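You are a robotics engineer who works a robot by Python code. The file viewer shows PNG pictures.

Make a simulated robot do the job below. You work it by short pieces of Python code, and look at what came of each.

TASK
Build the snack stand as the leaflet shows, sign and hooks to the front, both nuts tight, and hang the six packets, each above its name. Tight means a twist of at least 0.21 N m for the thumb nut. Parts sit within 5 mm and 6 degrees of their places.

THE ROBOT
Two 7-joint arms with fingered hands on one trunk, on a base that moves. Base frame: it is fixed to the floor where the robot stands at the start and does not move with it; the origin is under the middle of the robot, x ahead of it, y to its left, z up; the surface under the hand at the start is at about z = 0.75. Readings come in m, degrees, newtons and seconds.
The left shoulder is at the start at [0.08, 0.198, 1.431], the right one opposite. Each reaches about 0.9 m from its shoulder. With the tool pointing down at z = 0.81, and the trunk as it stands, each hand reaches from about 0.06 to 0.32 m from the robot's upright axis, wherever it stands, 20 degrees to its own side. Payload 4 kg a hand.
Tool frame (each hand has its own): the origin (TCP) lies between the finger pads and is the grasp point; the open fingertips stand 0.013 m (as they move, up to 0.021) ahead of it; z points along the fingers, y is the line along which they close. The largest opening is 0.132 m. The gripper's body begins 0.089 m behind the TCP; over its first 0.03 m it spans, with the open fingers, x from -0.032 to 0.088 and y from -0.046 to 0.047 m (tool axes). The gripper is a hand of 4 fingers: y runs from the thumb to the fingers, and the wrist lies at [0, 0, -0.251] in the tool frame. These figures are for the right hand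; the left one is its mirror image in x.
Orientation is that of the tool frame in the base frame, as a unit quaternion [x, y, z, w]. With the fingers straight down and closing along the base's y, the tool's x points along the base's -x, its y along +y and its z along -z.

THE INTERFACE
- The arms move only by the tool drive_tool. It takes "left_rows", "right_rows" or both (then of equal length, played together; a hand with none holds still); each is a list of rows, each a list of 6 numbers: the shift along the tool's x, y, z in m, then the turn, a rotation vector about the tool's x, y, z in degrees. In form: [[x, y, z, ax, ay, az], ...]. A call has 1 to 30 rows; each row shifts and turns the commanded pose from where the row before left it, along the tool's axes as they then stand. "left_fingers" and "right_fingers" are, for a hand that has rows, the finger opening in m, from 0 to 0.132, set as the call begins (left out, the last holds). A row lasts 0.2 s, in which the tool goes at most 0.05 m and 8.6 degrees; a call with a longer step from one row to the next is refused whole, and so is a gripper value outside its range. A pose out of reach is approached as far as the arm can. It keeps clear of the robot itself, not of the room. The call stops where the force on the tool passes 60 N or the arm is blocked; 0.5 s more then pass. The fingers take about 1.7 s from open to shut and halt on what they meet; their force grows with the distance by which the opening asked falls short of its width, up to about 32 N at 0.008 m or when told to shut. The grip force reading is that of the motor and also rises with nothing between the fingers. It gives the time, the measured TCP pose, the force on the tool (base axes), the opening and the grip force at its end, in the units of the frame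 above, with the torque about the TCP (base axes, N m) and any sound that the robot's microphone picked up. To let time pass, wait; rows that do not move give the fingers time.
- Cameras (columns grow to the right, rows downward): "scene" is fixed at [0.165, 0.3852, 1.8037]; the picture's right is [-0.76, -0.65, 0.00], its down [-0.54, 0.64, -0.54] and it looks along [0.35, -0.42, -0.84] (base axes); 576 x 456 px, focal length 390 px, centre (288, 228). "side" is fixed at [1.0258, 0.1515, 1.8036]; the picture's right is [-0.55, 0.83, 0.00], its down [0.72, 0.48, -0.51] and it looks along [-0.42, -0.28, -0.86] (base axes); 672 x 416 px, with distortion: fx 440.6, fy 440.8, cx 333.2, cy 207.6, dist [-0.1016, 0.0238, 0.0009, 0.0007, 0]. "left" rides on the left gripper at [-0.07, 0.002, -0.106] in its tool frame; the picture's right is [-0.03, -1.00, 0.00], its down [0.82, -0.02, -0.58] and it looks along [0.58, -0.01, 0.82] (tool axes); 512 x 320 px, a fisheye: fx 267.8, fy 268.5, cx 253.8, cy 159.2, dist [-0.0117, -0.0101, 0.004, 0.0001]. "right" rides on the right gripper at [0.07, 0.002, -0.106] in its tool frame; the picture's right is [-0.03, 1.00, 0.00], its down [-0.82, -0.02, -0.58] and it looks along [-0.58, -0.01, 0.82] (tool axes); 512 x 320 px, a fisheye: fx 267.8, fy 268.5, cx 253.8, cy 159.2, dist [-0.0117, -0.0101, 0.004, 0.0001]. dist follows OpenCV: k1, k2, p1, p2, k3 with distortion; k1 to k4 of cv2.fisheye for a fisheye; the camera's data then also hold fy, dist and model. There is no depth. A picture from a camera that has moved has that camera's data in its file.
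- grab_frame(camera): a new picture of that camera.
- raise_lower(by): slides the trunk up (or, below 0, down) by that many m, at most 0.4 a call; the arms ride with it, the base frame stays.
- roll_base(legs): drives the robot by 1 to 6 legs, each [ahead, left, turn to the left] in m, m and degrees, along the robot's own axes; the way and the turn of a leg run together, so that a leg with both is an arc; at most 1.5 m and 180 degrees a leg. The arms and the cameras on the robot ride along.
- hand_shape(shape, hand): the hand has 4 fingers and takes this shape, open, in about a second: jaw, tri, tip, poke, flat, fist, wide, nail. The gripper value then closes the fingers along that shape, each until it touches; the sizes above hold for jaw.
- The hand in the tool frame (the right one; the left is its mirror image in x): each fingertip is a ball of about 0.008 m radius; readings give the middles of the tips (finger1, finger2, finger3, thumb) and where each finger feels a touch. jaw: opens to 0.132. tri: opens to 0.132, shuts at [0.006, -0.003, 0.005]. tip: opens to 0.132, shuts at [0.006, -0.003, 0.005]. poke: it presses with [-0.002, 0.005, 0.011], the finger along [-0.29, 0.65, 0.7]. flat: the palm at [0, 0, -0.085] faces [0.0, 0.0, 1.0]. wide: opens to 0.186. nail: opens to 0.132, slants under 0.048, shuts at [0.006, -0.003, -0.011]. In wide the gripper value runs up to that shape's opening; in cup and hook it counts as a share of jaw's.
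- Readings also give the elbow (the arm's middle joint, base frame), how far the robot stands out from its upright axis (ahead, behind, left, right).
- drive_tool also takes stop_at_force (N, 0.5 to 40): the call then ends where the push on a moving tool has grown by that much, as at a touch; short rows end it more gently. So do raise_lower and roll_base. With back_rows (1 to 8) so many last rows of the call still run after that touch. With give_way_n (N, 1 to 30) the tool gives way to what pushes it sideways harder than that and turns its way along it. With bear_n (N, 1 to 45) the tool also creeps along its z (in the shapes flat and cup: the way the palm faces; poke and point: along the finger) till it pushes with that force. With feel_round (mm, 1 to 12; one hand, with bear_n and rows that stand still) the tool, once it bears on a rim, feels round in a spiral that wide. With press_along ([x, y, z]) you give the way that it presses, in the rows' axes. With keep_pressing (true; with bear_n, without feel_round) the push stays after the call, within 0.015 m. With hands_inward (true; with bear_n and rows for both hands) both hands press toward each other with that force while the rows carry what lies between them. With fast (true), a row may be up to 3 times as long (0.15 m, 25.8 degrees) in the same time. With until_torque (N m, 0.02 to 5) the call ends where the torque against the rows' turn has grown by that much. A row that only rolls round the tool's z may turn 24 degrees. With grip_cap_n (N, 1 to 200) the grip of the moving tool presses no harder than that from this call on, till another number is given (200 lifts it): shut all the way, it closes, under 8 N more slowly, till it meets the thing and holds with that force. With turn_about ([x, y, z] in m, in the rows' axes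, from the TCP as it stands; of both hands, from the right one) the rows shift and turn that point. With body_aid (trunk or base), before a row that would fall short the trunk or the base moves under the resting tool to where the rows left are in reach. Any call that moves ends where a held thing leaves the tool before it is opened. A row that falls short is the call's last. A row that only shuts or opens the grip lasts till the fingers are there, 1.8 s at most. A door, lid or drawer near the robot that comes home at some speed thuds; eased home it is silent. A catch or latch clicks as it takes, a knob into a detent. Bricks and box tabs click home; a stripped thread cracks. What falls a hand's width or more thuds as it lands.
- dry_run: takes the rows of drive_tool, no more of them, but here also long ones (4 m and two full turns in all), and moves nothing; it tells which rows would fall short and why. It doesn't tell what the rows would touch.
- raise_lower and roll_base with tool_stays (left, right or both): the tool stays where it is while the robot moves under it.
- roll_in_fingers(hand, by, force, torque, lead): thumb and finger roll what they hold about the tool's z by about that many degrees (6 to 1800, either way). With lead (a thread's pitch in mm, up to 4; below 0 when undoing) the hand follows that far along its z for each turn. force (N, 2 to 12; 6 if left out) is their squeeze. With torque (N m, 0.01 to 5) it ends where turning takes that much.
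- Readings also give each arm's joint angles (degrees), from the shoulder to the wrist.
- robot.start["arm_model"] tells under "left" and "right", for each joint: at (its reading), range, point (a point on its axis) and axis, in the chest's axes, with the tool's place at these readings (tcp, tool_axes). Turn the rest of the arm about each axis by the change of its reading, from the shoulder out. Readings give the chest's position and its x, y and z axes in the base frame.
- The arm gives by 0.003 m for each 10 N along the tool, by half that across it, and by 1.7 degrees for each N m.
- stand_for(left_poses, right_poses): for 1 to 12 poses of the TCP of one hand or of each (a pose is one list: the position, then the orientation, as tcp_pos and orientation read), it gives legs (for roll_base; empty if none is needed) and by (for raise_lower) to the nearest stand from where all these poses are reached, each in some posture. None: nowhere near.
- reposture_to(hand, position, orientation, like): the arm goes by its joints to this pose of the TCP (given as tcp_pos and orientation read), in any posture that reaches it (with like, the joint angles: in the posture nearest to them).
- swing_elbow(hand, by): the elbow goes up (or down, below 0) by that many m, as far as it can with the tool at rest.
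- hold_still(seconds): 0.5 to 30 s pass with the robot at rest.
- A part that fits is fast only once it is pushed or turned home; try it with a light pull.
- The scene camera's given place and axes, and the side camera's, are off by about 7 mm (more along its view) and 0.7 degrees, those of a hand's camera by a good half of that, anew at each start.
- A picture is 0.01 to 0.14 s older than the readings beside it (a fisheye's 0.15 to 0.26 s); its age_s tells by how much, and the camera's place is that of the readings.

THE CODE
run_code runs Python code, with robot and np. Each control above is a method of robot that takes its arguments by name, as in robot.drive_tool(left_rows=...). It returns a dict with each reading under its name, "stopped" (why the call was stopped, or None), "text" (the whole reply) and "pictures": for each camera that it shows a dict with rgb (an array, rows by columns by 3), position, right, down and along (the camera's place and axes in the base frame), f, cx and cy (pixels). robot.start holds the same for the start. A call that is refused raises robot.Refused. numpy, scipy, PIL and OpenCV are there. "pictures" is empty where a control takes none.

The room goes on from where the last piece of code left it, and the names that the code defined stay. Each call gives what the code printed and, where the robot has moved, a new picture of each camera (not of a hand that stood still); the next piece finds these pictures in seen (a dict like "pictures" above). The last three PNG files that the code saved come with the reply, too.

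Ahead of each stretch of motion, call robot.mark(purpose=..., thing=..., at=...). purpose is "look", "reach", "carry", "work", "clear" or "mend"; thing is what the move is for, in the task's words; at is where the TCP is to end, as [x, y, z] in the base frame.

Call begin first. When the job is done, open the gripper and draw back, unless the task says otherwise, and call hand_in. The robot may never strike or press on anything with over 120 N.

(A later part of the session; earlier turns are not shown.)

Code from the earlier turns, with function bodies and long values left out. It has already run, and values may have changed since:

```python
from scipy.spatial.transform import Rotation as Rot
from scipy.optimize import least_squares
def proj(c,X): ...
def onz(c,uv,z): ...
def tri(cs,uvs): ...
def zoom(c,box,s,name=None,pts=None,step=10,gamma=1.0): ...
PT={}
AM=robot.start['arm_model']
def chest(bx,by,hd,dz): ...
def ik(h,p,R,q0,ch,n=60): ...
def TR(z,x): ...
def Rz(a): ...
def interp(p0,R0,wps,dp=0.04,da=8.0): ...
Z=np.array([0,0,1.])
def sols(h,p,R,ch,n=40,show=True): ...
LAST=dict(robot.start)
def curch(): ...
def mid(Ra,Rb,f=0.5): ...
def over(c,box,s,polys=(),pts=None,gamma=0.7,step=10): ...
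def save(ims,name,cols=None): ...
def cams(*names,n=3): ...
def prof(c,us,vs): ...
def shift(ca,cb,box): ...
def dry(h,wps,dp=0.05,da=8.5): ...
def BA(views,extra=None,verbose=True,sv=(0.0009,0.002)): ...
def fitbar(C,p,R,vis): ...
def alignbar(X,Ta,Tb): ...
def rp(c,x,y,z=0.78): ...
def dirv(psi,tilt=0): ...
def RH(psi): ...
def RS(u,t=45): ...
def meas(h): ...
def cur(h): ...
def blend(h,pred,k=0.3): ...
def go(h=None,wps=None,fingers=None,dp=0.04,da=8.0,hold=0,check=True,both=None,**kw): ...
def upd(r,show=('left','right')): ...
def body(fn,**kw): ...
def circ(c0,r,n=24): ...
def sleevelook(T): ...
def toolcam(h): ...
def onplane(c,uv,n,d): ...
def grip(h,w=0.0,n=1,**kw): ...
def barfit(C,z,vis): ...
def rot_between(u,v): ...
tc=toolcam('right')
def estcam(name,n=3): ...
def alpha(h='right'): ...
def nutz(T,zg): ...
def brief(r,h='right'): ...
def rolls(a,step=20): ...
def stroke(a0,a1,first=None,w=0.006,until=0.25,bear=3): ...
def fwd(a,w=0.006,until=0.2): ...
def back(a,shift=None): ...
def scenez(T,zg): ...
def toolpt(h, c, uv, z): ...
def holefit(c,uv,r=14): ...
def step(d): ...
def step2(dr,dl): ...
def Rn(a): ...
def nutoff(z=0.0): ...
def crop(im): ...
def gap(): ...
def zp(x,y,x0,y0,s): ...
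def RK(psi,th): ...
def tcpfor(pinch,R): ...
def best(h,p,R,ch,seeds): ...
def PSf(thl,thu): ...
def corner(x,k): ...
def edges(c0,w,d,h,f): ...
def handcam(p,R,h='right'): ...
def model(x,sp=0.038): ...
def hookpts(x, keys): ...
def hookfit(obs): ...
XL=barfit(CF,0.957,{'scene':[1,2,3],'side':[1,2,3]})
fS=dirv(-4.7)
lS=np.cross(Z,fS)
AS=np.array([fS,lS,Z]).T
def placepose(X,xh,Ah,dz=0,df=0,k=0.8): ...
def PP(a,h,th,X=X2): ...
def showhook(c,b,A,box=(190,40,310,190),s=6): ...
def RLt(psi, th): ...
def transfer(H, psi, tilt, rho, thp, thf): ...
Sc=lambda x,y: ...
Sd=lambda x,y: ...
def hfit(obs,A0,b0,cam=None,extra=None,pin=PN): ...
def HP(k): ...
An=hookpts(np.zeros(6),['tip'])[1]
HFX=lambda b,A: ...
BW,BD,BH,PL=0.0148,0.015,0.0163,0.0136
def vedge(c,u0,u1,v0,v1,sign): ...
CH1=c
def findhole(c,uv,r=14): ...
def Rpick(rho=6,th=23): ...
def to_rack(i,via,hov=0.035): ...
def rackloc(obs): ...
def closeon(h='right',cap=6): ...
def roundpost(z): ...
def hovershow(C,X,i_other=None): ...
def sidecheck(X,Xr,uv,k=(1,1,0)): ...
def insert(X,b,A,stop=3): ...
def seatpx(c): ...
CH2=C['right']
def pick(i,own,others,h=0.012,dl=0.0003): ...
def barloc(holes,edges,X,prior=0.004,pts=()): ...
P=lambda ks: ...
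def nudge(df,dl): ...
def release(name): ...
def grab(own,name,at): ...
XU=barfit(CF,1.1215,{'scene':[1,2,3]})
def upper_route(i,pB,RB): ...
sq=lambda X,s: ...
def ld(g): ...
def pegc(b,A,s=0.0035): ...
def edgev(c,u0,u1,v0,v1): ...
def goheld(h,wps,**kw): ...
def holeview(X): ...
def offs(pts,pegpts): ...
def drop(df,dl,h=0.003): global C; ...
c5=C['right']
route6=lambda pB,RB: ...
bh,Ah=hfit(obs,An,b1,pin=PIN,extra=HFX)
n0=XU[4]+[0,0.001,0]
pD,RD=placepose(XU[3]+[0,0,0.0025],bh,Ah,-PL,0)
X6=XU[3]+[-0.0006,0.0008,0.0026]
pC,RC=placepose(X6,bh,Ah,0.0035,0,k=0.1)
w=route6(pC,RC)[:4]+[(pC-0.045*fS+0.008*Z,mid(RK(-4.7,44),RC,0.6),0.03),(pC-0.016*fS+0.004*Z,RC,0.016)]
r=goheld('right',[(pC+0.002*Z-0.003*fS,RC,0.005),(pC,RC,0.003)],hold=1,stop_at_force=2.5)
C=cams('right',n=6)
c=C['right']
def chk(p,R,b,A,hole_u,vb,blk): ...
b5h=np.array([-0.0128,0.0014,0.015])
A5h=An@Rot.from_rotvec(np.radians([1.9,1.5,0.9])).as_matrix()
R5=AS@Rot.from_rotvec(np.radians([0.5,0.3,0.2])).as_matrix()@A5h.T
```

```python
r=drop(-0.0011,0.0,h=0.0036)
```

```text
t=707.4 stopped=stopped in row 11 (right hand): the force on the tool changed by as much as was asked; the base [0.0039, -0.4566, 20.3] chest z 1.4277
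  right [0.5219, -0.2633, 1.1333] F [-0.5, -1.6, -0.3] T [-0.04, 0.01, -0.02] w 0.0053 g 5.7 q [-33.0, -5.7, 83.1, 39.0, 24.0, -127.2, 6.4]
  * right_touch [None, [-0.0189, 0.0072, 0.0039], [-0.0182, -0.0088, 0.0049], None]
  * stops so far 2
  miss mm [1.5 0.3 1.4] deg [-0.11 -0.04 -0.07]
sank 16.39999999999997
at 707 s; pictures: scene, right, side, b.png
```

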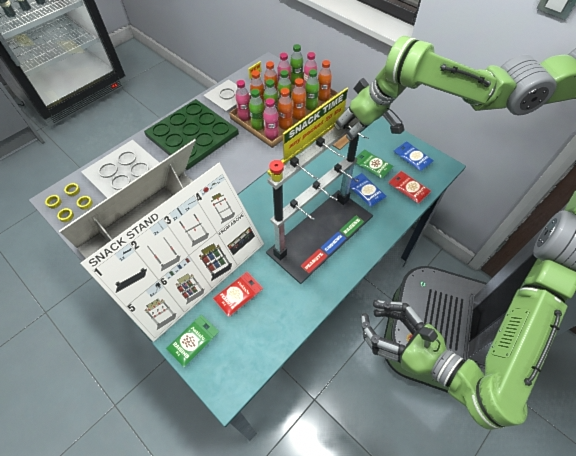

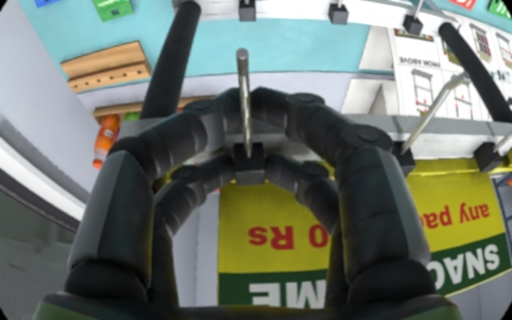

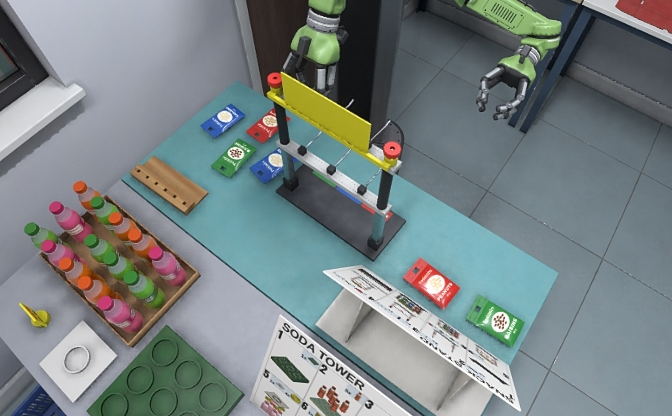

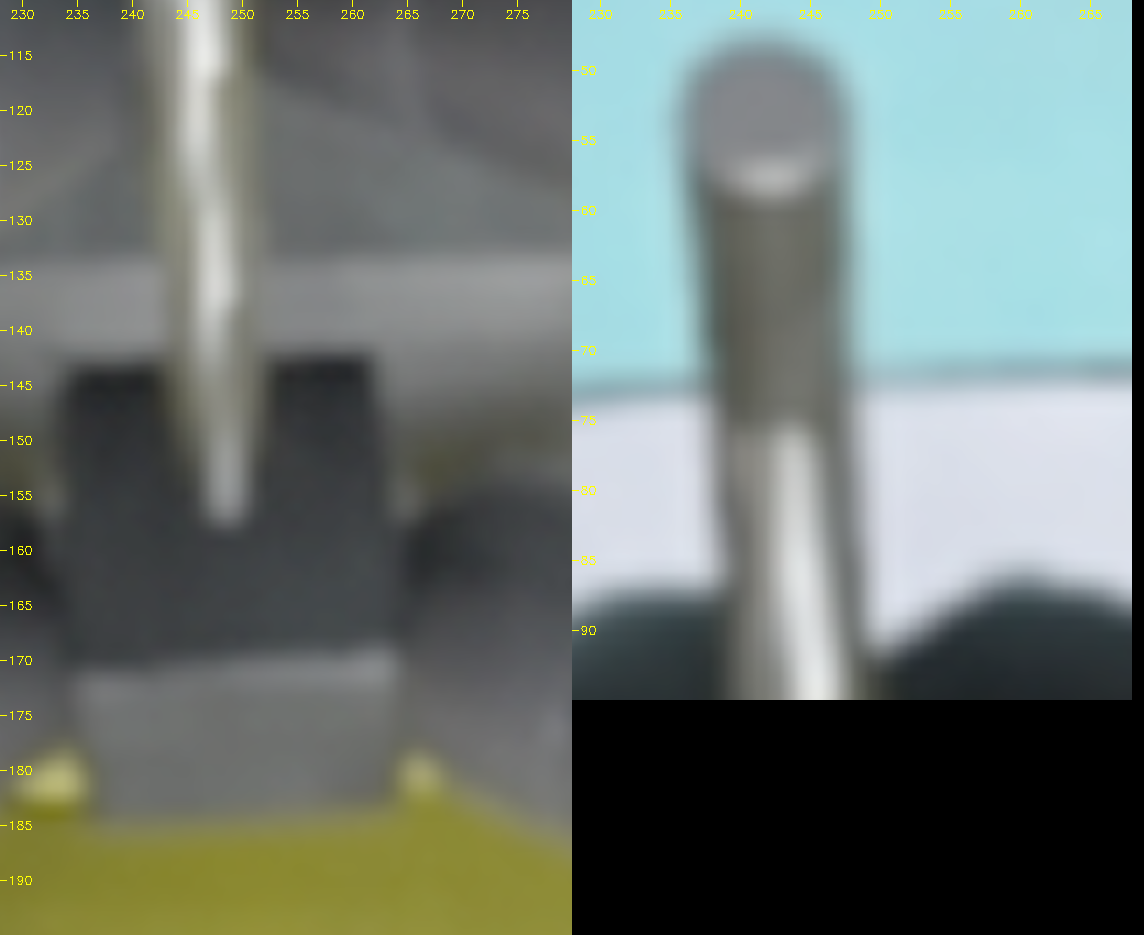

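```python
p,R=cur('right'); robot.mark(purpose='clear',thing='hook 6',at=[float(v) for v in p-0.06*R[:,2]-0.012*fS])
r=go('right',[(p,R),(p-0.012*R[:,2],R),(p-0.06*R[:,2]-0.012*fS,R,0.02)],fingers=0.0185,grip_cap_n=6)
C=cams('right','side','scene',n=6); c6=C['right']
save([over(c6,(200,15,300,165),6,gamma=0.6,step=10),zoom(C['side'],(250,60,420,230),5)],'b.png')
save([zoom(C['scene'],(335,130,445,215),9),zoom(C['side'],(190,95,300,195),8)],'c.png')
```

```text
t=709.5 stopped=None base [0.0039, -0.4566, 20.3] chest z 1.4248
  right [0.4836, -0.2602, 1.1884] F [-0.1, 0.8, 0.8] T [0.01, 0.0, 0.03] w 0.0191 g 0.0 q [-37.2, -6.4, 88.9, 42.2, 33.3, -143.5, 17.9]
  * stops so far 2
  miss mm [-1.2  0.2  0.6] deg [-0.06 -0.13 -0.03]
at 709 s; pictures: scene, right, side, b.png, c.png
```

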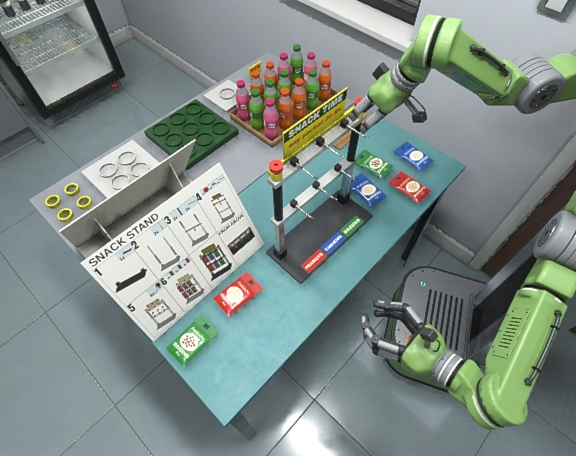

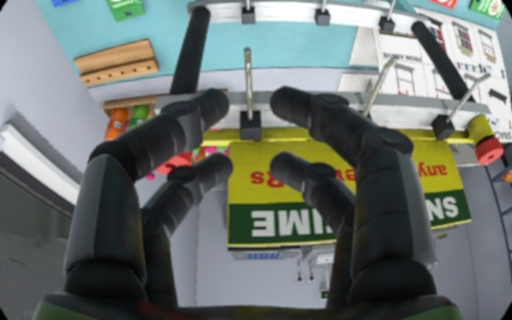

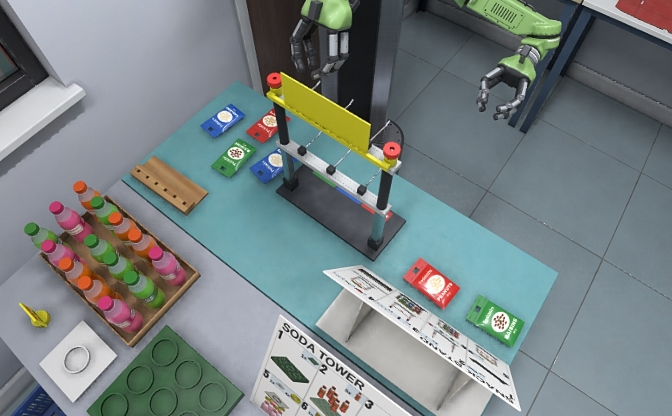

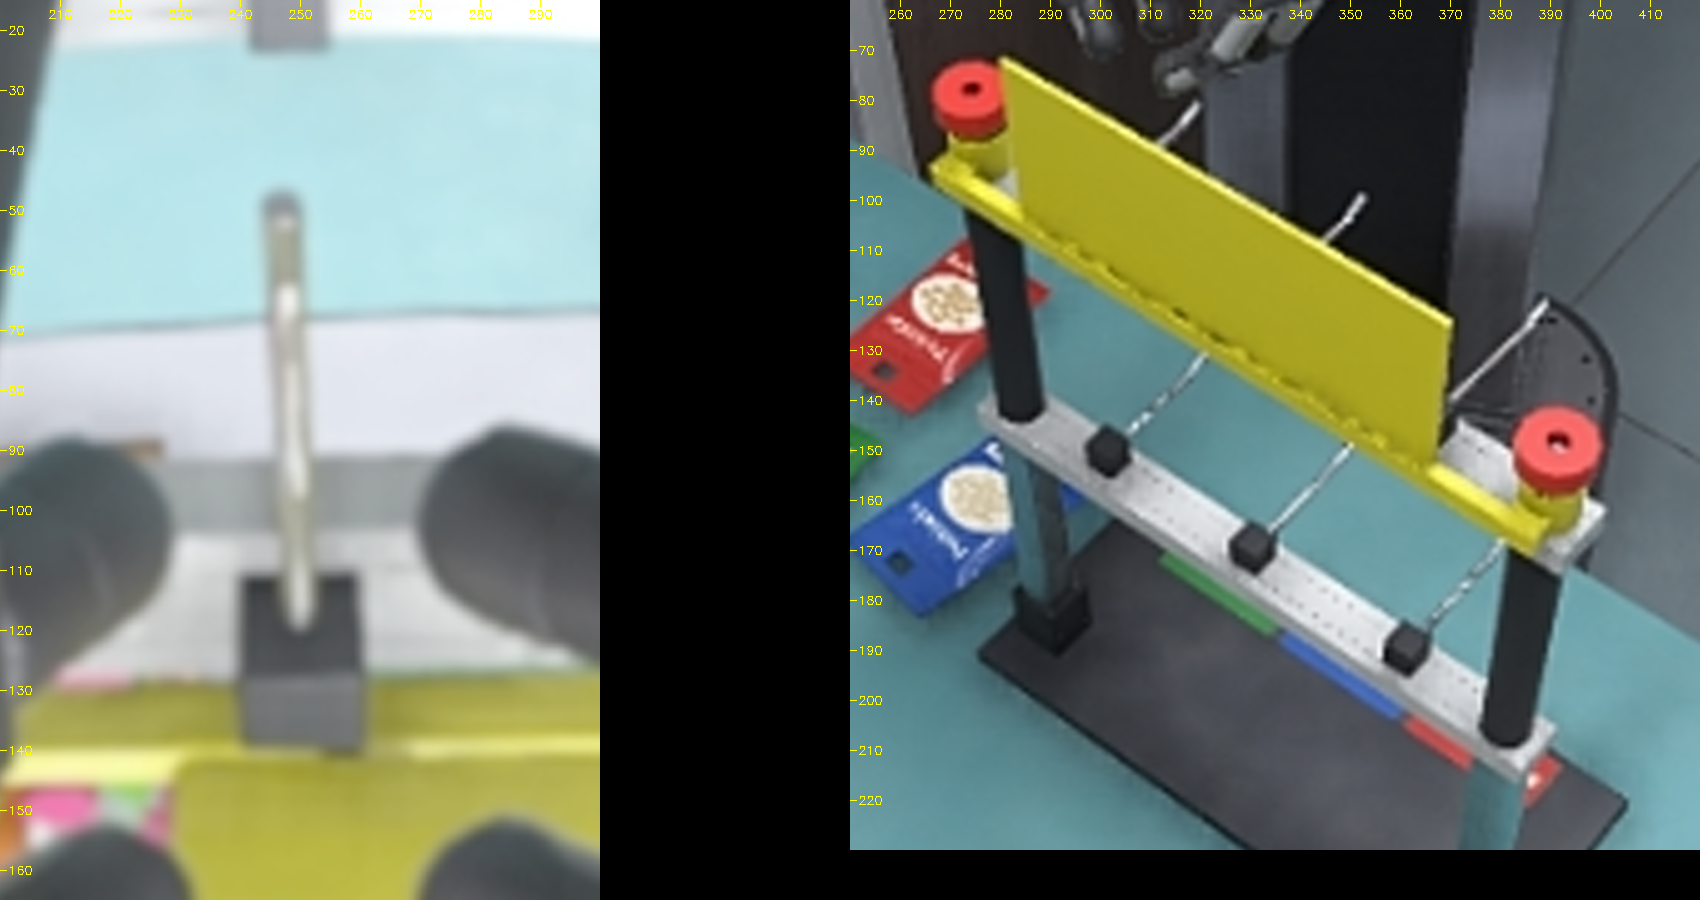

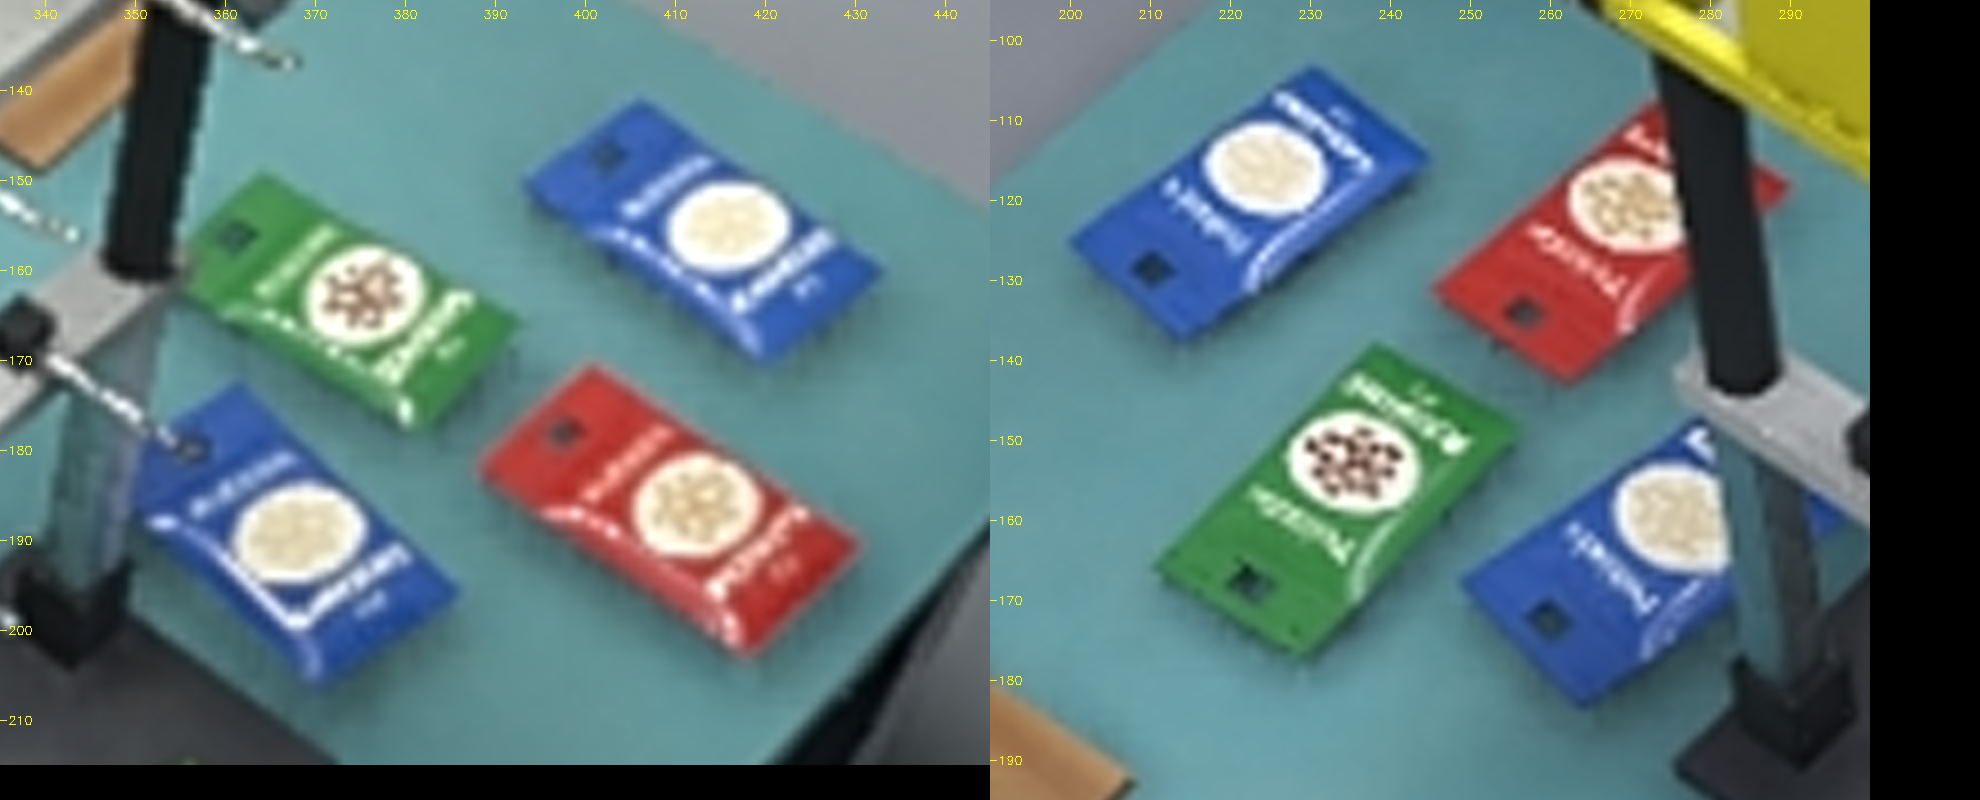

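```python
print(PT)
CP=C
save([zoom(C['scene'],(160,265,270,375),8),zoom(C['side'],(395,250,535,355),7)],'c.png')
```

```text
{'A1': array([0.51090116, 0.35288426, 0.76206692]), 'A2': array([0.50748212, 0.29601026, 0.76206061]), 'A3': array([0.50215828, 0.20860295, 0.76219175]), 'A4': array([0.49688357, 0.12033424, 0.76215339]), 'A5': array([0.49361655, 0.06350919, 0.76216573]), 'B1': array([ 0.38795719, -0.12302672,  0.76219288]), 'B2': array([ 0.38462888, -0.17996029,  0.76222494]), 'B3': array([ 0.37949697, -0.26783195,  0.76225003]), 'B4': array([ 0.37419378, -0.35589697,  0.76215366]), 'B5': array([ 0.37101906, -0.41289029,  0.76219775]), 'K1': array([ 0.5595645 , -0.03528043,  0.80081926]), 'K2': array([ 0.53460082, -0.32435694,  0.80079296]), 'N1': array([ 0.64971481, -0.42119289,  0.76657065]), 'N2': array([ 0.65212825, -0.47661197,  0.76664388]), 'Pb1': array([ 0.54899799, -0.42625928,  0.7605912 ]), 'Pb2': array([ 0.50571383, -0.65939534,  0.76059249]), 'Pg1': array([0.56939603, 0.26386977, 0.76101195]), 'Pg2': array([ 0.59738318, -0.52784864,  0.76043041]), 'Pr1': array([0.56477707, 0.08878419, 0.76041117]), 'Pr2': array([ 0.44377681, -0.52371877,  0.76024619]), 'R2': array([ 0.66972429, -0.35930631,  0.77285228]), 'S1': array([ 0.76203451, -0.3465426 ,  0.8990208 ]), 'S2': array([ 0.72140992, -0.42078335,  0.89885281]), 'R1': array([ 0.72004738, -0.07419888,  0.77285228])}
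at 709 s; pictures: c.png
```

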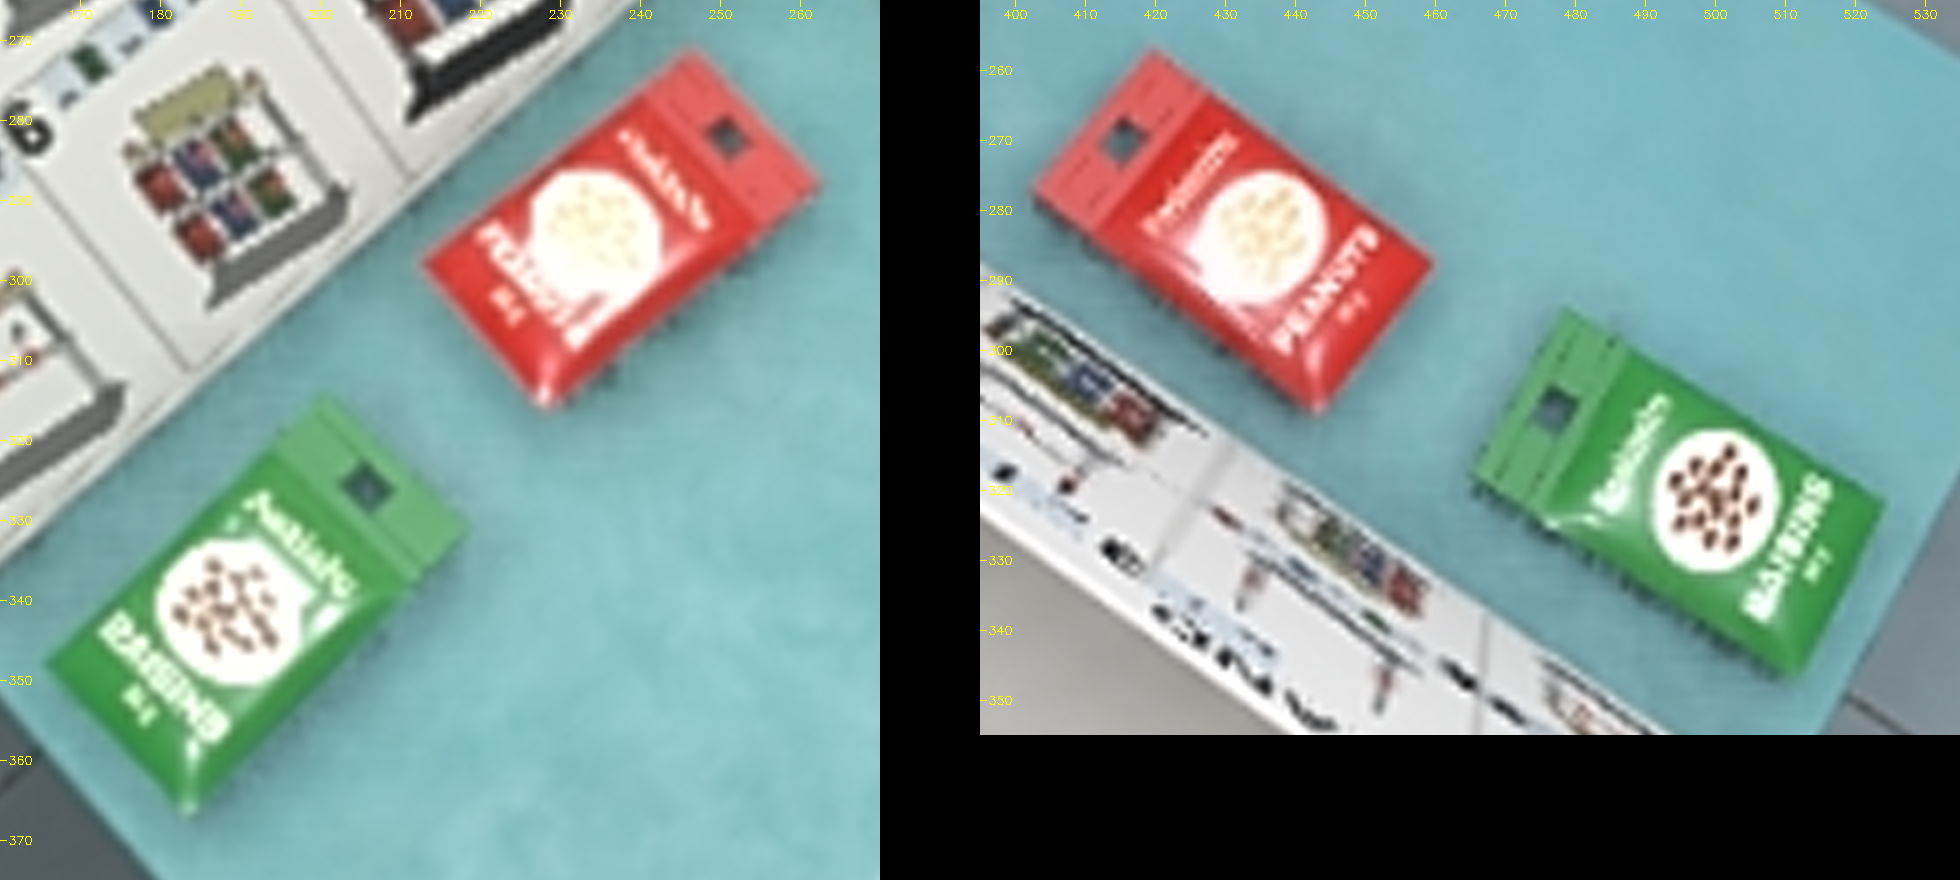

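```python
OB={'Pg2':{'scene':[(364.5,149.3),(393,165.7),(381.8,178.3),(361.2,156.2)],'side':[(238.3,137.7),(256.7,148.3),(210.3,166),(229.3,177.3),(222.2,167.5)]},
'Pb2':{'scene':[(406,140.8),(393,150.5),(433.3,160),(420.5,170.5),(402.6,147.5)],'side':[(230.5,103),(245.3,114.7),(199.7,125.3),(214.3,138),(210.2,128.5)]},
'Pr2':{'scene':[(400.7,170.3),(387.7,182),(430.7,190.3),(418.3,203.3),(397.7,178)],'side':[(245,131.2),(262.3,143),(290,118.3),(256.7,134)]},
'Pb1':{'scene':[(361.7,172.3),(386.2,195.7),(370.5,206.3)],'side':[(248.7,167.7),(264.3,183.5),(259.6,172.5)]},
'Pr1':{'scene':[(246.3,271),(262.8,288),(212.3,297.8),(228.3,316.5),(251,282.2)],'side':[(419.8,256.6),(402,277.3),(460,287.5),(443,309.5),(415.5,269.8)]},
'Pg1':{'scene':[(200.7,314),(218.7,331.3),(165.5,347.8),(183.5,367),(205.7,325.8)],'side':[(478.6,293.6),(465,318),(524.5,321.7),(511.3,347.3),(477.2,308.5)]}}
def pkpts(W=0.075,L=0.125,t=0.015): return np.array([(0,0,0),(t,W/2,0),(t,-W/2,0),(t-L,W/2,0),(t-L,-W/2,0)],float)
names=list(OB); y0={n:(-90 if n in('Pr1','Pg1') else 0) for n in names}; MT={}
for n in names:
    P=PT[n]+pkpts()@Rz(y0[n]).T
    MT[n]=[(cn,int(np.argmin(np.linalg.norm(P-onz(CP[cn],np.array([uv]),0.7605)[0],axis=1))),uv) for cn in OB[n] for uv in OB[n][cn]]
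def res(x):
    o=[]
    for i,n in enumerate(names):
        P=np.array([x[4+3*i],x[5+3*i],x[3]])+pkpts(*x[:3])@Rz(x[6+3*i]).T
        for cn,k,uv in MT[n]: o+=list(proj(CP[cn],P[k])[0]-uv)
    return np.array(o)
x0=np.r_[0.075,0.125,0.015,0.76,np.concatenate([[PT[n][0],PT[n][1],y0[n]] for n in names])]
o=least_squares(res,x0,x_scale=[.001]*4+[.001,.001,1]*6); print(np.round(o.x[:4],4),np.abs(o.fun).max(),o.fun.std())
PK={n:(np.array([o.x[4+3*i],o.x[5+3*i],o.x[3]]),o.x[6+3*i]) for i,n in enumerate(names)}
for n in names: print(n,np.round(PK[n][0],4),round(PK[n][1],1))
P=PK['Pr1'][0]; print('header length',np.round((onz(CP['scene'],np.array([(240.3,276.5),(256,294)]),o.x[3])-P)@Rz(PK['Pr1'][1])*1000,1))
print('logo centre',tri([CP['scene'],CP['side']],[(234.4,295.5),(435.7,284)]) if True else '')
```

```text
[0.0742 0.1254 0.0136 0.7584] 0.669166342048527 0.22212761607119194
Pg2 [ 0.597  -0.528   0.7584] -0.7
Pb2 [ 0.5059 -0.6594  0.7584] -9.3
Pr2 [ 0.4438 -0.524   0.7584] -5.3
Pb1 [ 0.5493 -0.4265  0.7584] -13.8
Pr1 [0.5649 0.0886 0.7584] -97.8
Pg1 [0.5702 0.2637 0.7584] -91.6
header length [[-11.4  35.5   0. ]
 [-12.4 -38.3   0. ]]
logo centre (array([0.57128357, 0.14956861, 0.76257312]), [array([ 0.2, -0.1]), array([0.2, 0.2])])
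at 709 s; pictures: none, as the robot has not moved
```

```python
GD=0.046   # grip point below the hole
def pickpose(n,top=True,h='right',z=0.7637):
    P,yaw=PK[n]; e=dirv(yaw); s=(1 if top else -1)*(1 if h=='right' else -1)
    return np.r_[(P-GD*e)[:2],z],TR(-Z,s*e)
def hangpose(X,d,top=True,h='right',dz=0):
    s=(1 if top else -1)*(1 if h=='right' else -1); R=TR(fS,s*Z)
    return X+(0.0075-GD+dz)*Z-(d+0.005)*fS,R
ch=curch()
for top_ in (True,False):
    print('camera at header side' if top_ else 'camera at bottom side')
    for dz in (0,-0.12):
        ch2=(ch[0]+[0,0,dz],ch[1]); print(' dz',dz)
        for n in ('Pb1','Pr2','Pb2'): sols('right',*pickpose(n,top_),ch2,n=25)
        for X in (XU[2],XL[2],XL[1],XU[3]): sols('right',*hangpose(X,0.04,top_),ch2,n=25)
```

```text
camera at header side
 dz 0
right [ 0.505 -0.415  0.764] [[-8, 3, 23, 50, 27, -91, 159], [-8, 16, -7, 70, 151, 96, -76]]
right [ 0.398 -0.52   0.764] [[0, -9, -5, 98, 149, 100, -95], [0, -30, 38, 69, 27, -92, 143]]
right [ 0.46  -0.652  0.764] [[28, 9, -26, 99, 31, -100, 122], [28, -20, 37, 61, 153, 92, -116]]
right [ 0.502 -0.176  1.084] [[-57, 19, 8, 61, -60, -99, -147], [-57, 19, 9, 60, 60, 99, -28]]
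right [ 0.503 -0.177  0.92 ] []
right [ 0.51  -0.089  0.92 ] []
right [ 0.495 -0.264  1.084] [[-55, 5, 1, 88, 62, 96, -34], [-55, -17, 54, 48, -62, -96, -145]]
 dz -0.12
right [ 0.505 -0.415  0.764] [[-8, -16, 63, 43, 35, -108, 167], [-8, -6, 36, 68, 139, 121, -89]]
right [ 0.398 -0.52   0.764] [[0, -43, 55, 83, 39, -116, 154], [0, -59, 86, 57, 149, 101, -96]]
right [ 0.46  -0.652  0.764] [[28, -13, 17, 100, 132, 131, -136], [28, -15, 21, 98, 47, -130, 138]]
right [ 0.502 -0.176  1.084] [[-57, -3, 79, 13, -60, -99, -148], [-57, 6, 39, 59, 62, 99, -44]]
right [ 0.503 -0.177  0.92 ] [[-57, 21, 10, 47, 58, 99, -18], [-57, 29, -10, 60, -61, -99, -139]]
right [ 0.51  -0.089  0.92 ] []
right [ 0.495 -0.264  1.084] [[-55, -5, 28, 90, 64, 97, -53], [-55, -10, 37, 84, -57, -97, -172]]
camera at bottom side
 dz 0
right [ 0.505 -0.415  0.764] [[-8, -1, 38, 35, 25, -85, -23], [-8, 11, 5, 63, 152, 95, 104]]
right [ 0.398 -0.52   0.764] [[0, -1, -22, 106, 149, 100, 85], [0, -23, 23, 80, 29, -96, -36]]
right [ 0.46  -0.652  0.764] [[28, 6, -20, 97, 31, -100, -58], [28, 4, -14, 94, 149, 100, 61]]
right [ 0.502 -0.176  1.084] [[-57, 19, 7, 61, -60, -99, 33], [-57, 16, 14, 56, 59, 99, 153]]
right [ 0.503 -0.177  0.92 ] []
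right [ 0.51  -0.089  0.92 ] []
right [ 0.495 -0.264  1.084] [[-55, -8, 31, 68, -61, -96, 29], [-55, -2, 16, 79, 61, 96, 148]]
 dz -0.12
right [ 0.505 -0.415  0.764] [[-8, -10, 46, 59, 39, -117, -8], [-8, 20, -19, 102, 133, 130, 86]]
right [ 0.398 -0.52   0.764] [[0, -54, 76, 65, 34, -106, -31], [0, -37, 44, 91, 139, 121, 74]]
right [ 0.46  -0.652  0.764] [[28, -27, 43, 83, 42, -123, -46], [28, -15, 21, 98, 133, 130, 45]]
right [ 0.502 -0.176  1.084] [[-57, 4, 44, 55, -58, -99, 17], [-57, 6, 39, 59, 62, 99, 136]]
right [ 0.503 -0.177  0.92 ] [[-57, 25, -1, 55, 58, 99, 161], [-57, 24, 1, 54, -61, -99, 42]]
right [ 0.51  -0.089  0.92 ] []
right [ 0.495 -0.264  1.084] [[-55, -6, 29, 89, 64, 97, 127], [-55, -19, 56, 69, -58, -97, 13]]
at 709 s; pictures: none, as the robot has not moved
```

```python
JOBS=[('Pb1',XL[2],0.027),('Pb2',XU[2],0.027),('Pg2',XL[3],0.048),('Pr2',XU[1],0.048)]
def carry_route(n,X):
    pp,Rp=pickpose(n,False); ph,Rh=hangpose(X,0.092,False,dz=0.004); yaw=PK[n][1]
    w=[(pp+0.05*Z,Rp),(np.array([0.45,-0.45,0.86+0.3*(ph[2]-0.92)]),RK(0.5*(yaw-4.7),25)),(np.array([0.418,-0.345,0.91+0.7*(ph[2]-0.92)]),RK(-4.7,62))]
    if X[1]>-0.2: w.append((ph-0.025*fS-0.04*lS,RK(-4.7,85)))
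    return w+[(ph,Rh)]
def evalst(ch,show=False):
    worst=99; 
    for n,X,d in JOBS:
        pp,Rp=pickpose(n,False); s,q=best('right',pp,Rp,ch,[[0,-10,40,55,28,-95,-25]])
        if q is None: return -99
        w=carry_route(n,X)+[hangpose(X,d,False)]; p0,R0=pp,Rp; Q=[q]
        for p,R in interp(p0,R0,w,0.07,15):
            q,e=ik('right',p,R,q,ch,n=15)
            if e>1e-3: return -50
            Q.append(q)
        Q=np.array(Q); m=AM['right']; mg=np.minimum(Q-m['lo'],m['hi']-Q)
        back=(45+Q[:,1]+np.maximum(0,-Q[:,0])*0.6).min()
        sc=min(mg[:,3:].min(),mg[:,:3].min()+10,back,np.abs(Q[:,5]).min()-20); worst=min(worst,sc)
        if show: print(n,np.round(Q.min(0)),np.round(Q.max(0)),round(sc,1))
    return worst
import time; t0=time.time(); out_=[]
for bx in (0.004,-0.06,-0.12,-0.18):
  for by in (-0.457,-0.40,-0.34):
    for hd in (20.3,):
      for dz in (-0.12,-0.18,-0.24):
        out_.append((round(evalst(chest(bx,by,hd,dz)),1),bx,by,hd,dz))
print(time.time()-t0); print(sorted(out_,reverse=True)[:12])
```

```text
5.8910064697265625
[(np.float64(23.3), -0.12, -0.457, 20.3, -0.18), (np.float64(18.3), -0.18, -0.457, 20.3, -0.24), (np.float64(17.8), -0.12, -0.4, 20.3, -0.12), (np.float64(17.7), -0.18, -0.4, 20.3, -0.18), (np.float64(17.3), -0.12, -0.4, 20.3, -0.18), (np.float64(17.0), -0.18, -0.4, 20.3, -0.24), (np.float64(16.4), -0.18, -0.34, 20.3, -0.24), (np.float64(15.4), -0.18, -0.457, 20.3, -0.18), (np.float64(14.5), -0.18, -0.34, 20.3, -0.18), (np.float64(14.0), -0.12, -0.457, 20.3, -0.24), (np.float64(13.0), -0.12, -0.4, 20.3, -0.24), (np.float64(12.3), -0.06, -0.457, 20.3, -0.12)]
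at 709 s; pictures: none, as the robot has not moved
```

```python
print('table leg behind',onz(CP['side'],np.array([(515.,130),(545,110)]),0))
print(evalst(chest(-0.12,-0.445,20.3,-0.16),True))
bx,by,hd=LAST['robot x, y, heading']; d=Rz(hd).T@np.array([-0.12-bx,-0.445-by,0])
pp,Rp=pickpose('Pb1',False)
robot.mark(purpose='reach',thing='blue CASHEWS packet',at=[float(v) for v in pp])
r=body('roll_base',legs=[[float(d[0]),float(d[1]),0.0]]); assert r['stopped'] is None
r=body('raise_lower',by=float(1.271-LAST['chest position'][2]))
CW=cams('scene','side','right',n=8)
save([zoom(CW['scene'],(285,120,385,230),9),zoom(CW['side'],(300,65,410,200),7)],'c.png')
```

```text
table leg behind [[-7.71251568e-01  1.12242777e-01 -2.22044605e-16]
 [-1.00808585e+00  2.01200794e-01  0.00000000e+00]]
Pb1 [ -50.  -28.   16.   34.  -73. -120.  -20.] [ -1.  27.  61.  85.  41. -79.  37.] 26.9
Pb2 [ -50.  -26.   37.   52.  -61. -131.  -46.] [ 27.  16.  66.  91.  48. -79.   7.] 22.9
Pg2 [ -44.  -29.   29.   33.  -71. -118.  -47.] [ 12.  25.  62.  85.  40. -75.  26.] 24.3
Pr2 [ -52.  -25.   21.   32.  -64. -134.  -29.] [  8.  41.  66.  92.  50. -85.  20.] 22.1
22.061890177289445
t=711.4 stopped=None base [-0.1191, -0.4436, 20.5] chest z 1.4243
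  left [0.0917, 0.0727, 1.0296] F [0.7, -0.6, -0.1] T [-0.04, -0.01, -0.01] w 0.0219 g 0.1 q [76.0, -40.3, 85.8, 30.5, 113.1, -119.4, 24.2]
  right [0.3569, -0.2469, 1.1882] F [-0.3, 0.3, -0.1] T [-0.03, 0.02, 0.0] w 0.0191 g 0.0 q [-37.1, -6.2, 88.8, 42.0, 33.4, -143.5, 17.9]
  * stops so far 2
t=713.8 stopped=None base [-0.1186, -0.4437, 20.4] chest z 1.2735
  left [0.0952, 0.0729, 0.876] F [-0.3, 0.1, -0.3] T [0.04, 0.03, -0.01] w 0.0219 g 0.1 q [76.0, -39.8, 84.9, 30.9, 113.2, -119.4, 24.2]
  right [0.3604, -0.2492, 1.0334] F [0.2, 0.2, -0.1] T [0.02, -0.02, 0.02] w 0.0191 g 0.1 q [-37.2, -6.2, 88.1, 42.9, 33.5, -143.7, 18.0]
  * stops so far 2
at 714 s; pictures: scene, right, left, side, c.png
```

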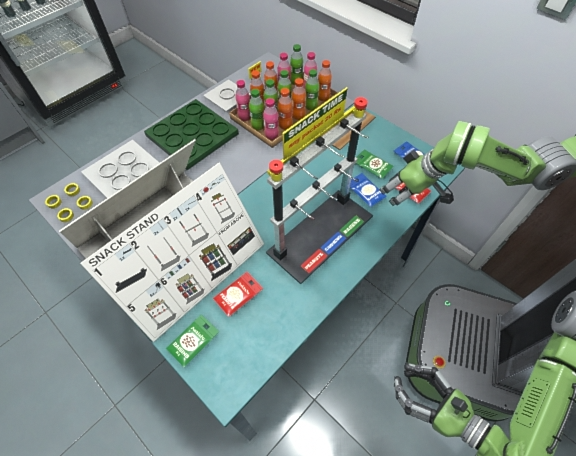

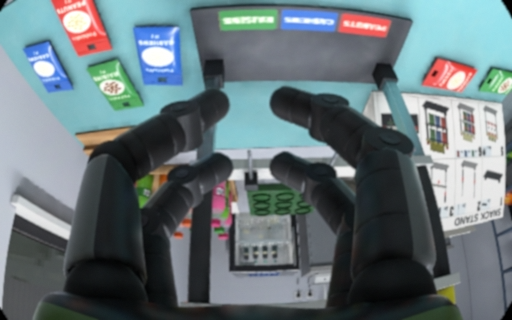

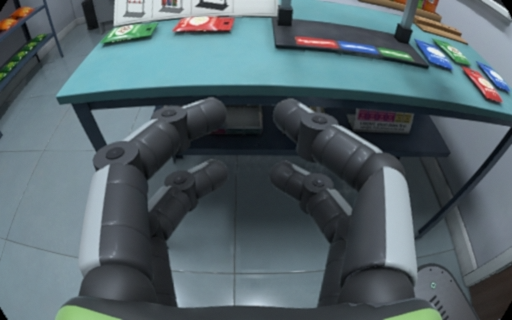

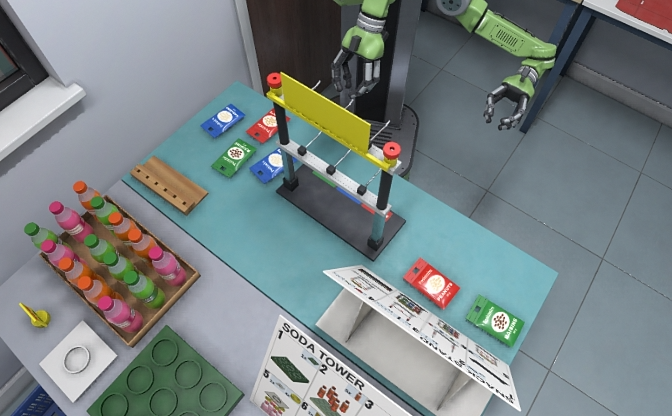

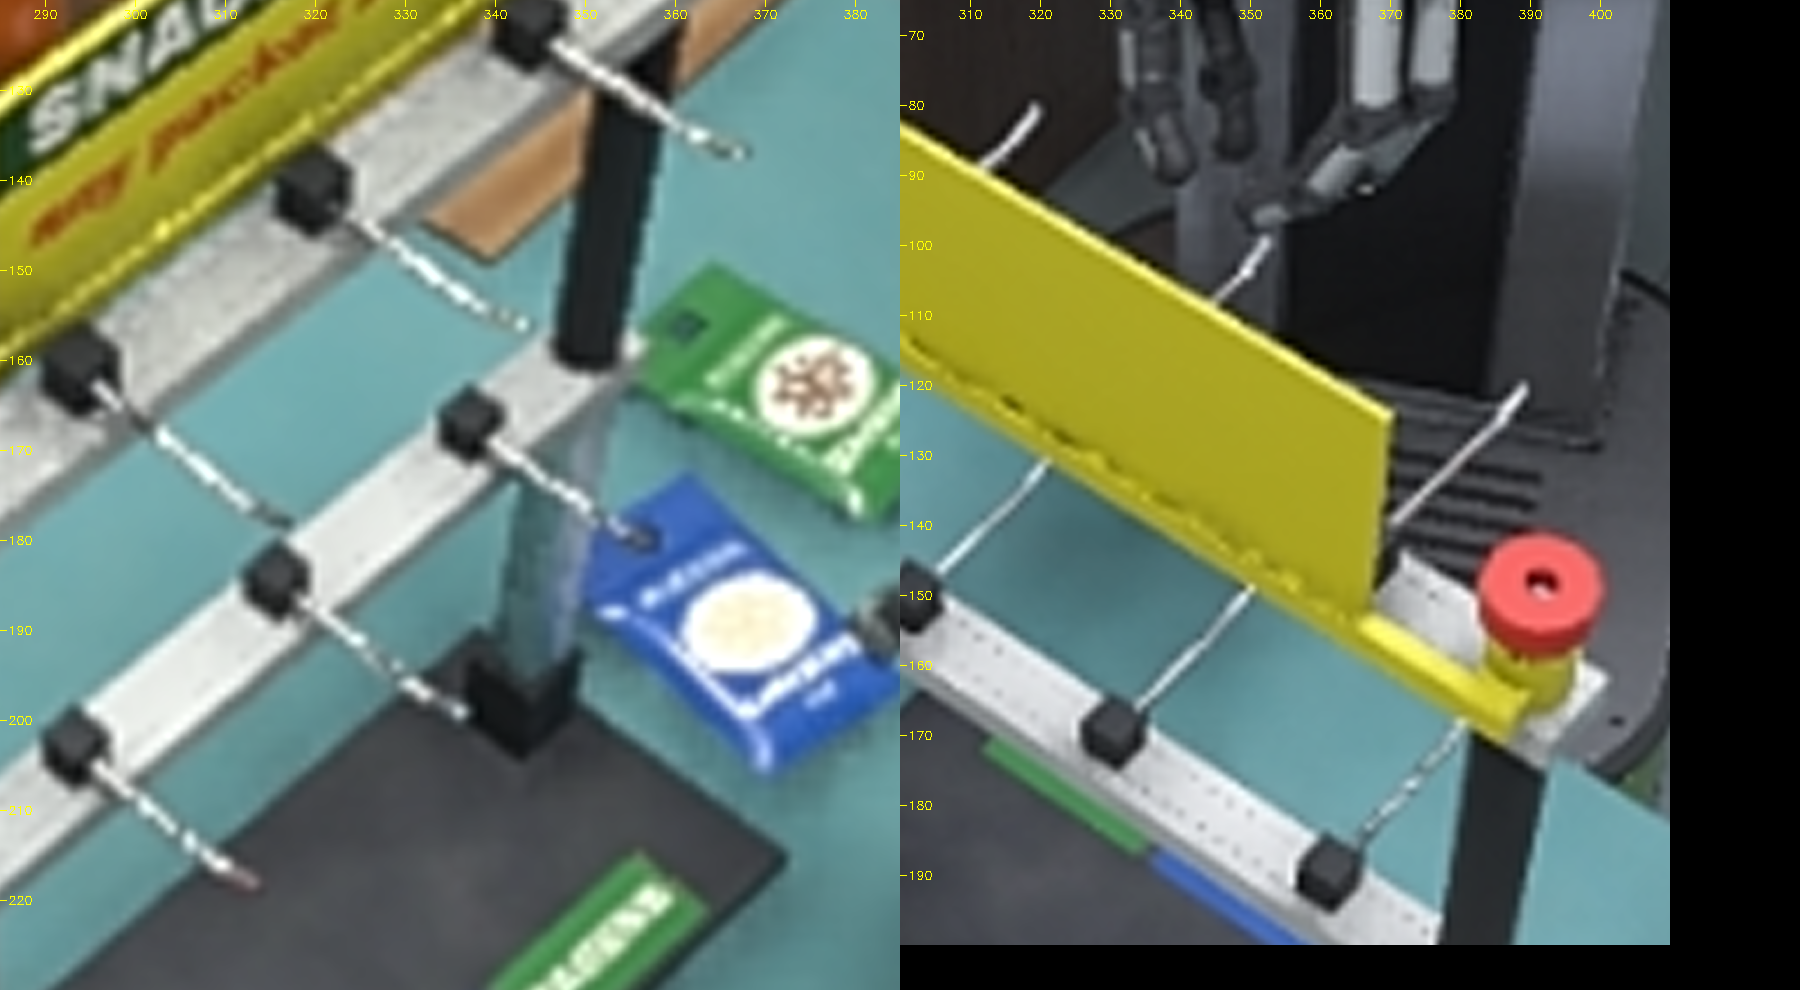

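```python
sU={1:(317.0,178.1),2:(343.0,156.1),3:(367.0,136.8)}; dU={1:(388.8,120.9),2:(352.4,99.7),3:(319.1,80.8)}; sL={1:(312.9,218.0),2:(336.2,199.1),3:(357.0,180.1)}
TIP={}
for i in (1,2,3):
    P,e=tri([CW['scene'],CW['side']],[sU[i],dU[i]]); TIP['U%d'%i]=P; print('U',i,np.round((P-XU[i])@AS*1000,1),np.round(e,1).tolist())
zt=np.mean([TIP['U%d'%i][2]-XU[i][2] for i in (1,2,3)])
for i in (1,2,3):
    P=onz(CW['scene'],np.array([sL[i]]),XL[i][2]+zt)[0]; TIP['L%d'%i]=P; print('L',i,np.round((P-XL[i])@AS*1000,1))
for i,uv in {1:(380,170.2),2:(349.8,149.8),3:(320.3,131.6)}.items(): print('side L',i,np.round((onz(CW['side'],np.array([uv]),XL[i][2]+zt-0.002)[0]-XL[i])@AS*1000,1))
for nm,cc_,X,uv in (('U3',c6,XU[3],(247,49.7)),('U2',c5,XU[2],(249.6,38)),('L2',CH2,XL[2],(247.8,30))):
    print(nm,'hand cam',np.round((onplane(cc_,np.array([uv]),fS,X@fS-0.0735)[0]-X)@AS*1000,1))
c=CW['right']; save([over(c,(225,135,285,195),14,gamma=0.7,step=5,pts=np.array([TIP['L3']])),over(CH1,(225,15,285,75),14,gamma=0.7,step=5,pts=np.array([TIP['L1']]))],'b.png')
```

```text
U 1 [-73.6   2.   12. ] [[0.1, -0.1], [0.1, 0.1]]
U 2 [-72.7   0.1  13.4] [[0.2, -0.2], [0.1, 0.2]]
U 3 [-72.9  -0.2  12.6] [[0.2, -0.2], [0.2, 0.3]]
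L 1 [-70.8   1.   12.7]
L 2 [-73.6   1.1  12.7]
L 3 [-71.5  -0.1  12.7]
side L 1 [-68.5   2.5  10.7]
side L 2 [-71.8   0.6  10.7]
side L 3 [-71.3  -1.2  10.7]
U3 hand cam [-73.5  -0.3  14.8]
U2 hand cam [-73.5   0.4  19.3]
L2 hand cam [-73.5  -0.3  17.2]
at 714 s; pictures: b.png
```

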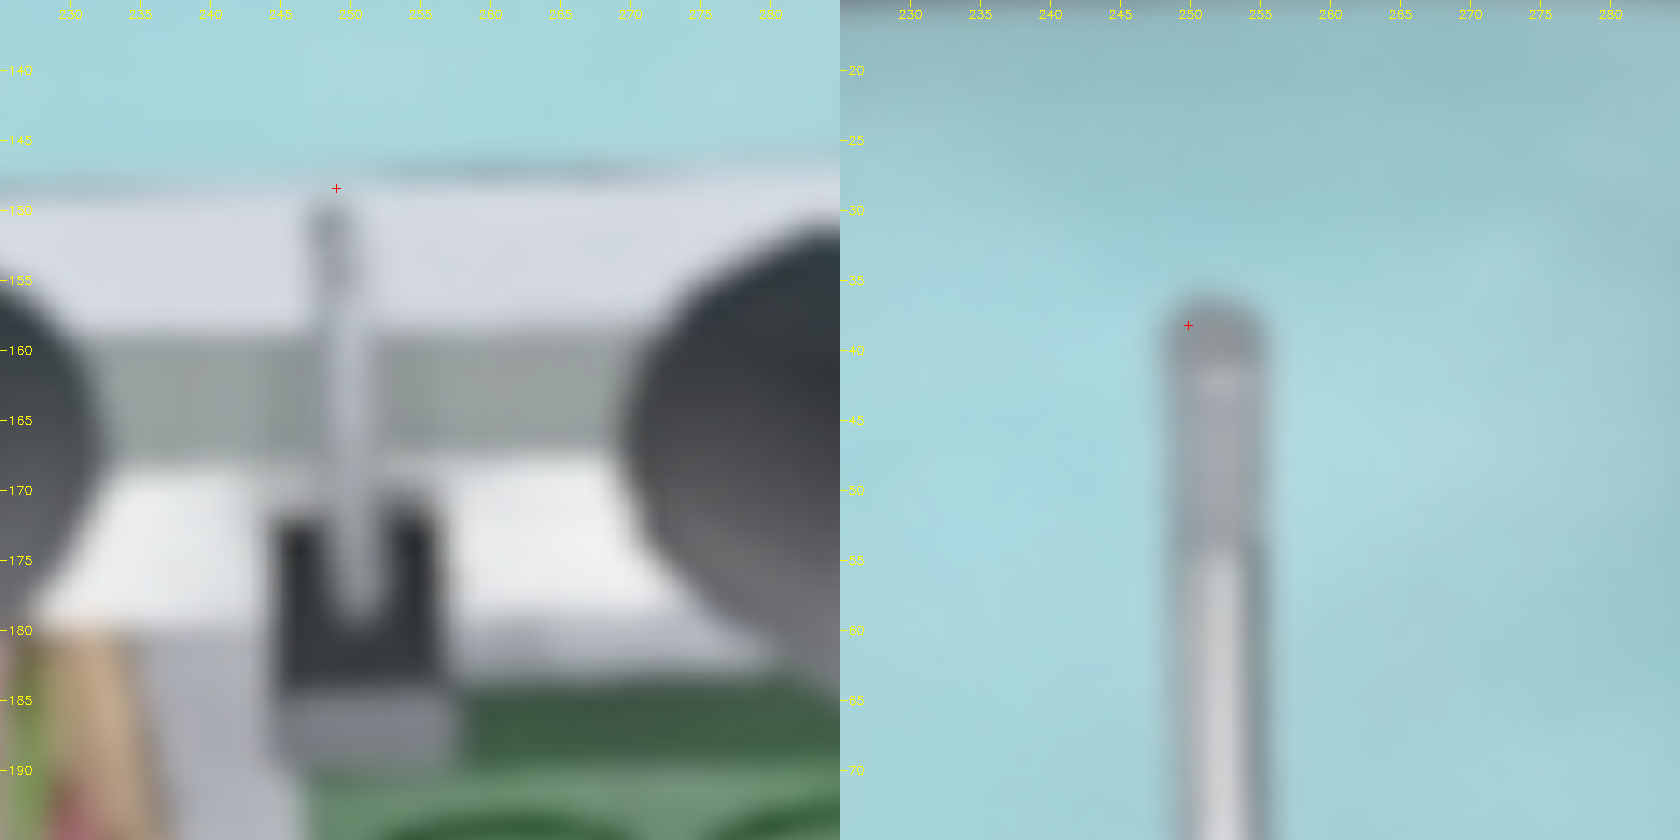

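```python
for k in TIP:
    X=(XU if k[0]=='U' else XL)[int(k[1])]; l=(TIP[k]-X)@lS
    TIP[k]=X-0.073*fS+(l*0.8+0.0003)*lS+0.0143*Z
pp,Rp=pickpose('Pb1',False)
w=[(np.array([0.40,-0.35,0.96]),RK(-8,16)),(pp+0.05*Z,Rp,0.035)]
r=go('right',w,fingers=0.092)
C=cams('right',n=5); c=C['right']
def pkpoly(n):
    P=PK[n][0]+pkpts(0.0742,0.1254,0.0136)@Rz(PK[n][1]).T; return P[[1,2,4,3]], PK[n][0]+np.array([(6,6,0),(6,-6,0),(-6,-6,0),(-6,6,0)])/1000@Rz(PK[n][1]).T
save([over(c,(150,0,360,260),4.5,polys=pkpoly('Pb1'),gamma=0.7,step=10)],'b.png'); print(r['right_fingertips'])
```

```text
t=716.9 stopped=None base [-0.1186, -0.4437, 20.4] chest z 1.2681
  right [0.5056, -0.4136, 0.8145] F [-0.2, -0.7, 0.4] T [-0.03, 0.02, 0.02] w 0.0873 g 0.0 q [-0.9, 12.6, 52.3, 32.1, 40.5, -119.5, -14.0]
  * stops so far 2
  miss mm [0.9 1.9 0.8] deg [-0.14 -0.21 -0.05]
[[0.0171, 0.0542, 0.0049], [-0.0176, 0.0525, 0.005], [-0.0178, -0.054, 0.0045], [0.0187, -0.0547, 0.0048]]
at 717 s; pictures: scene, right, side, b.png
```

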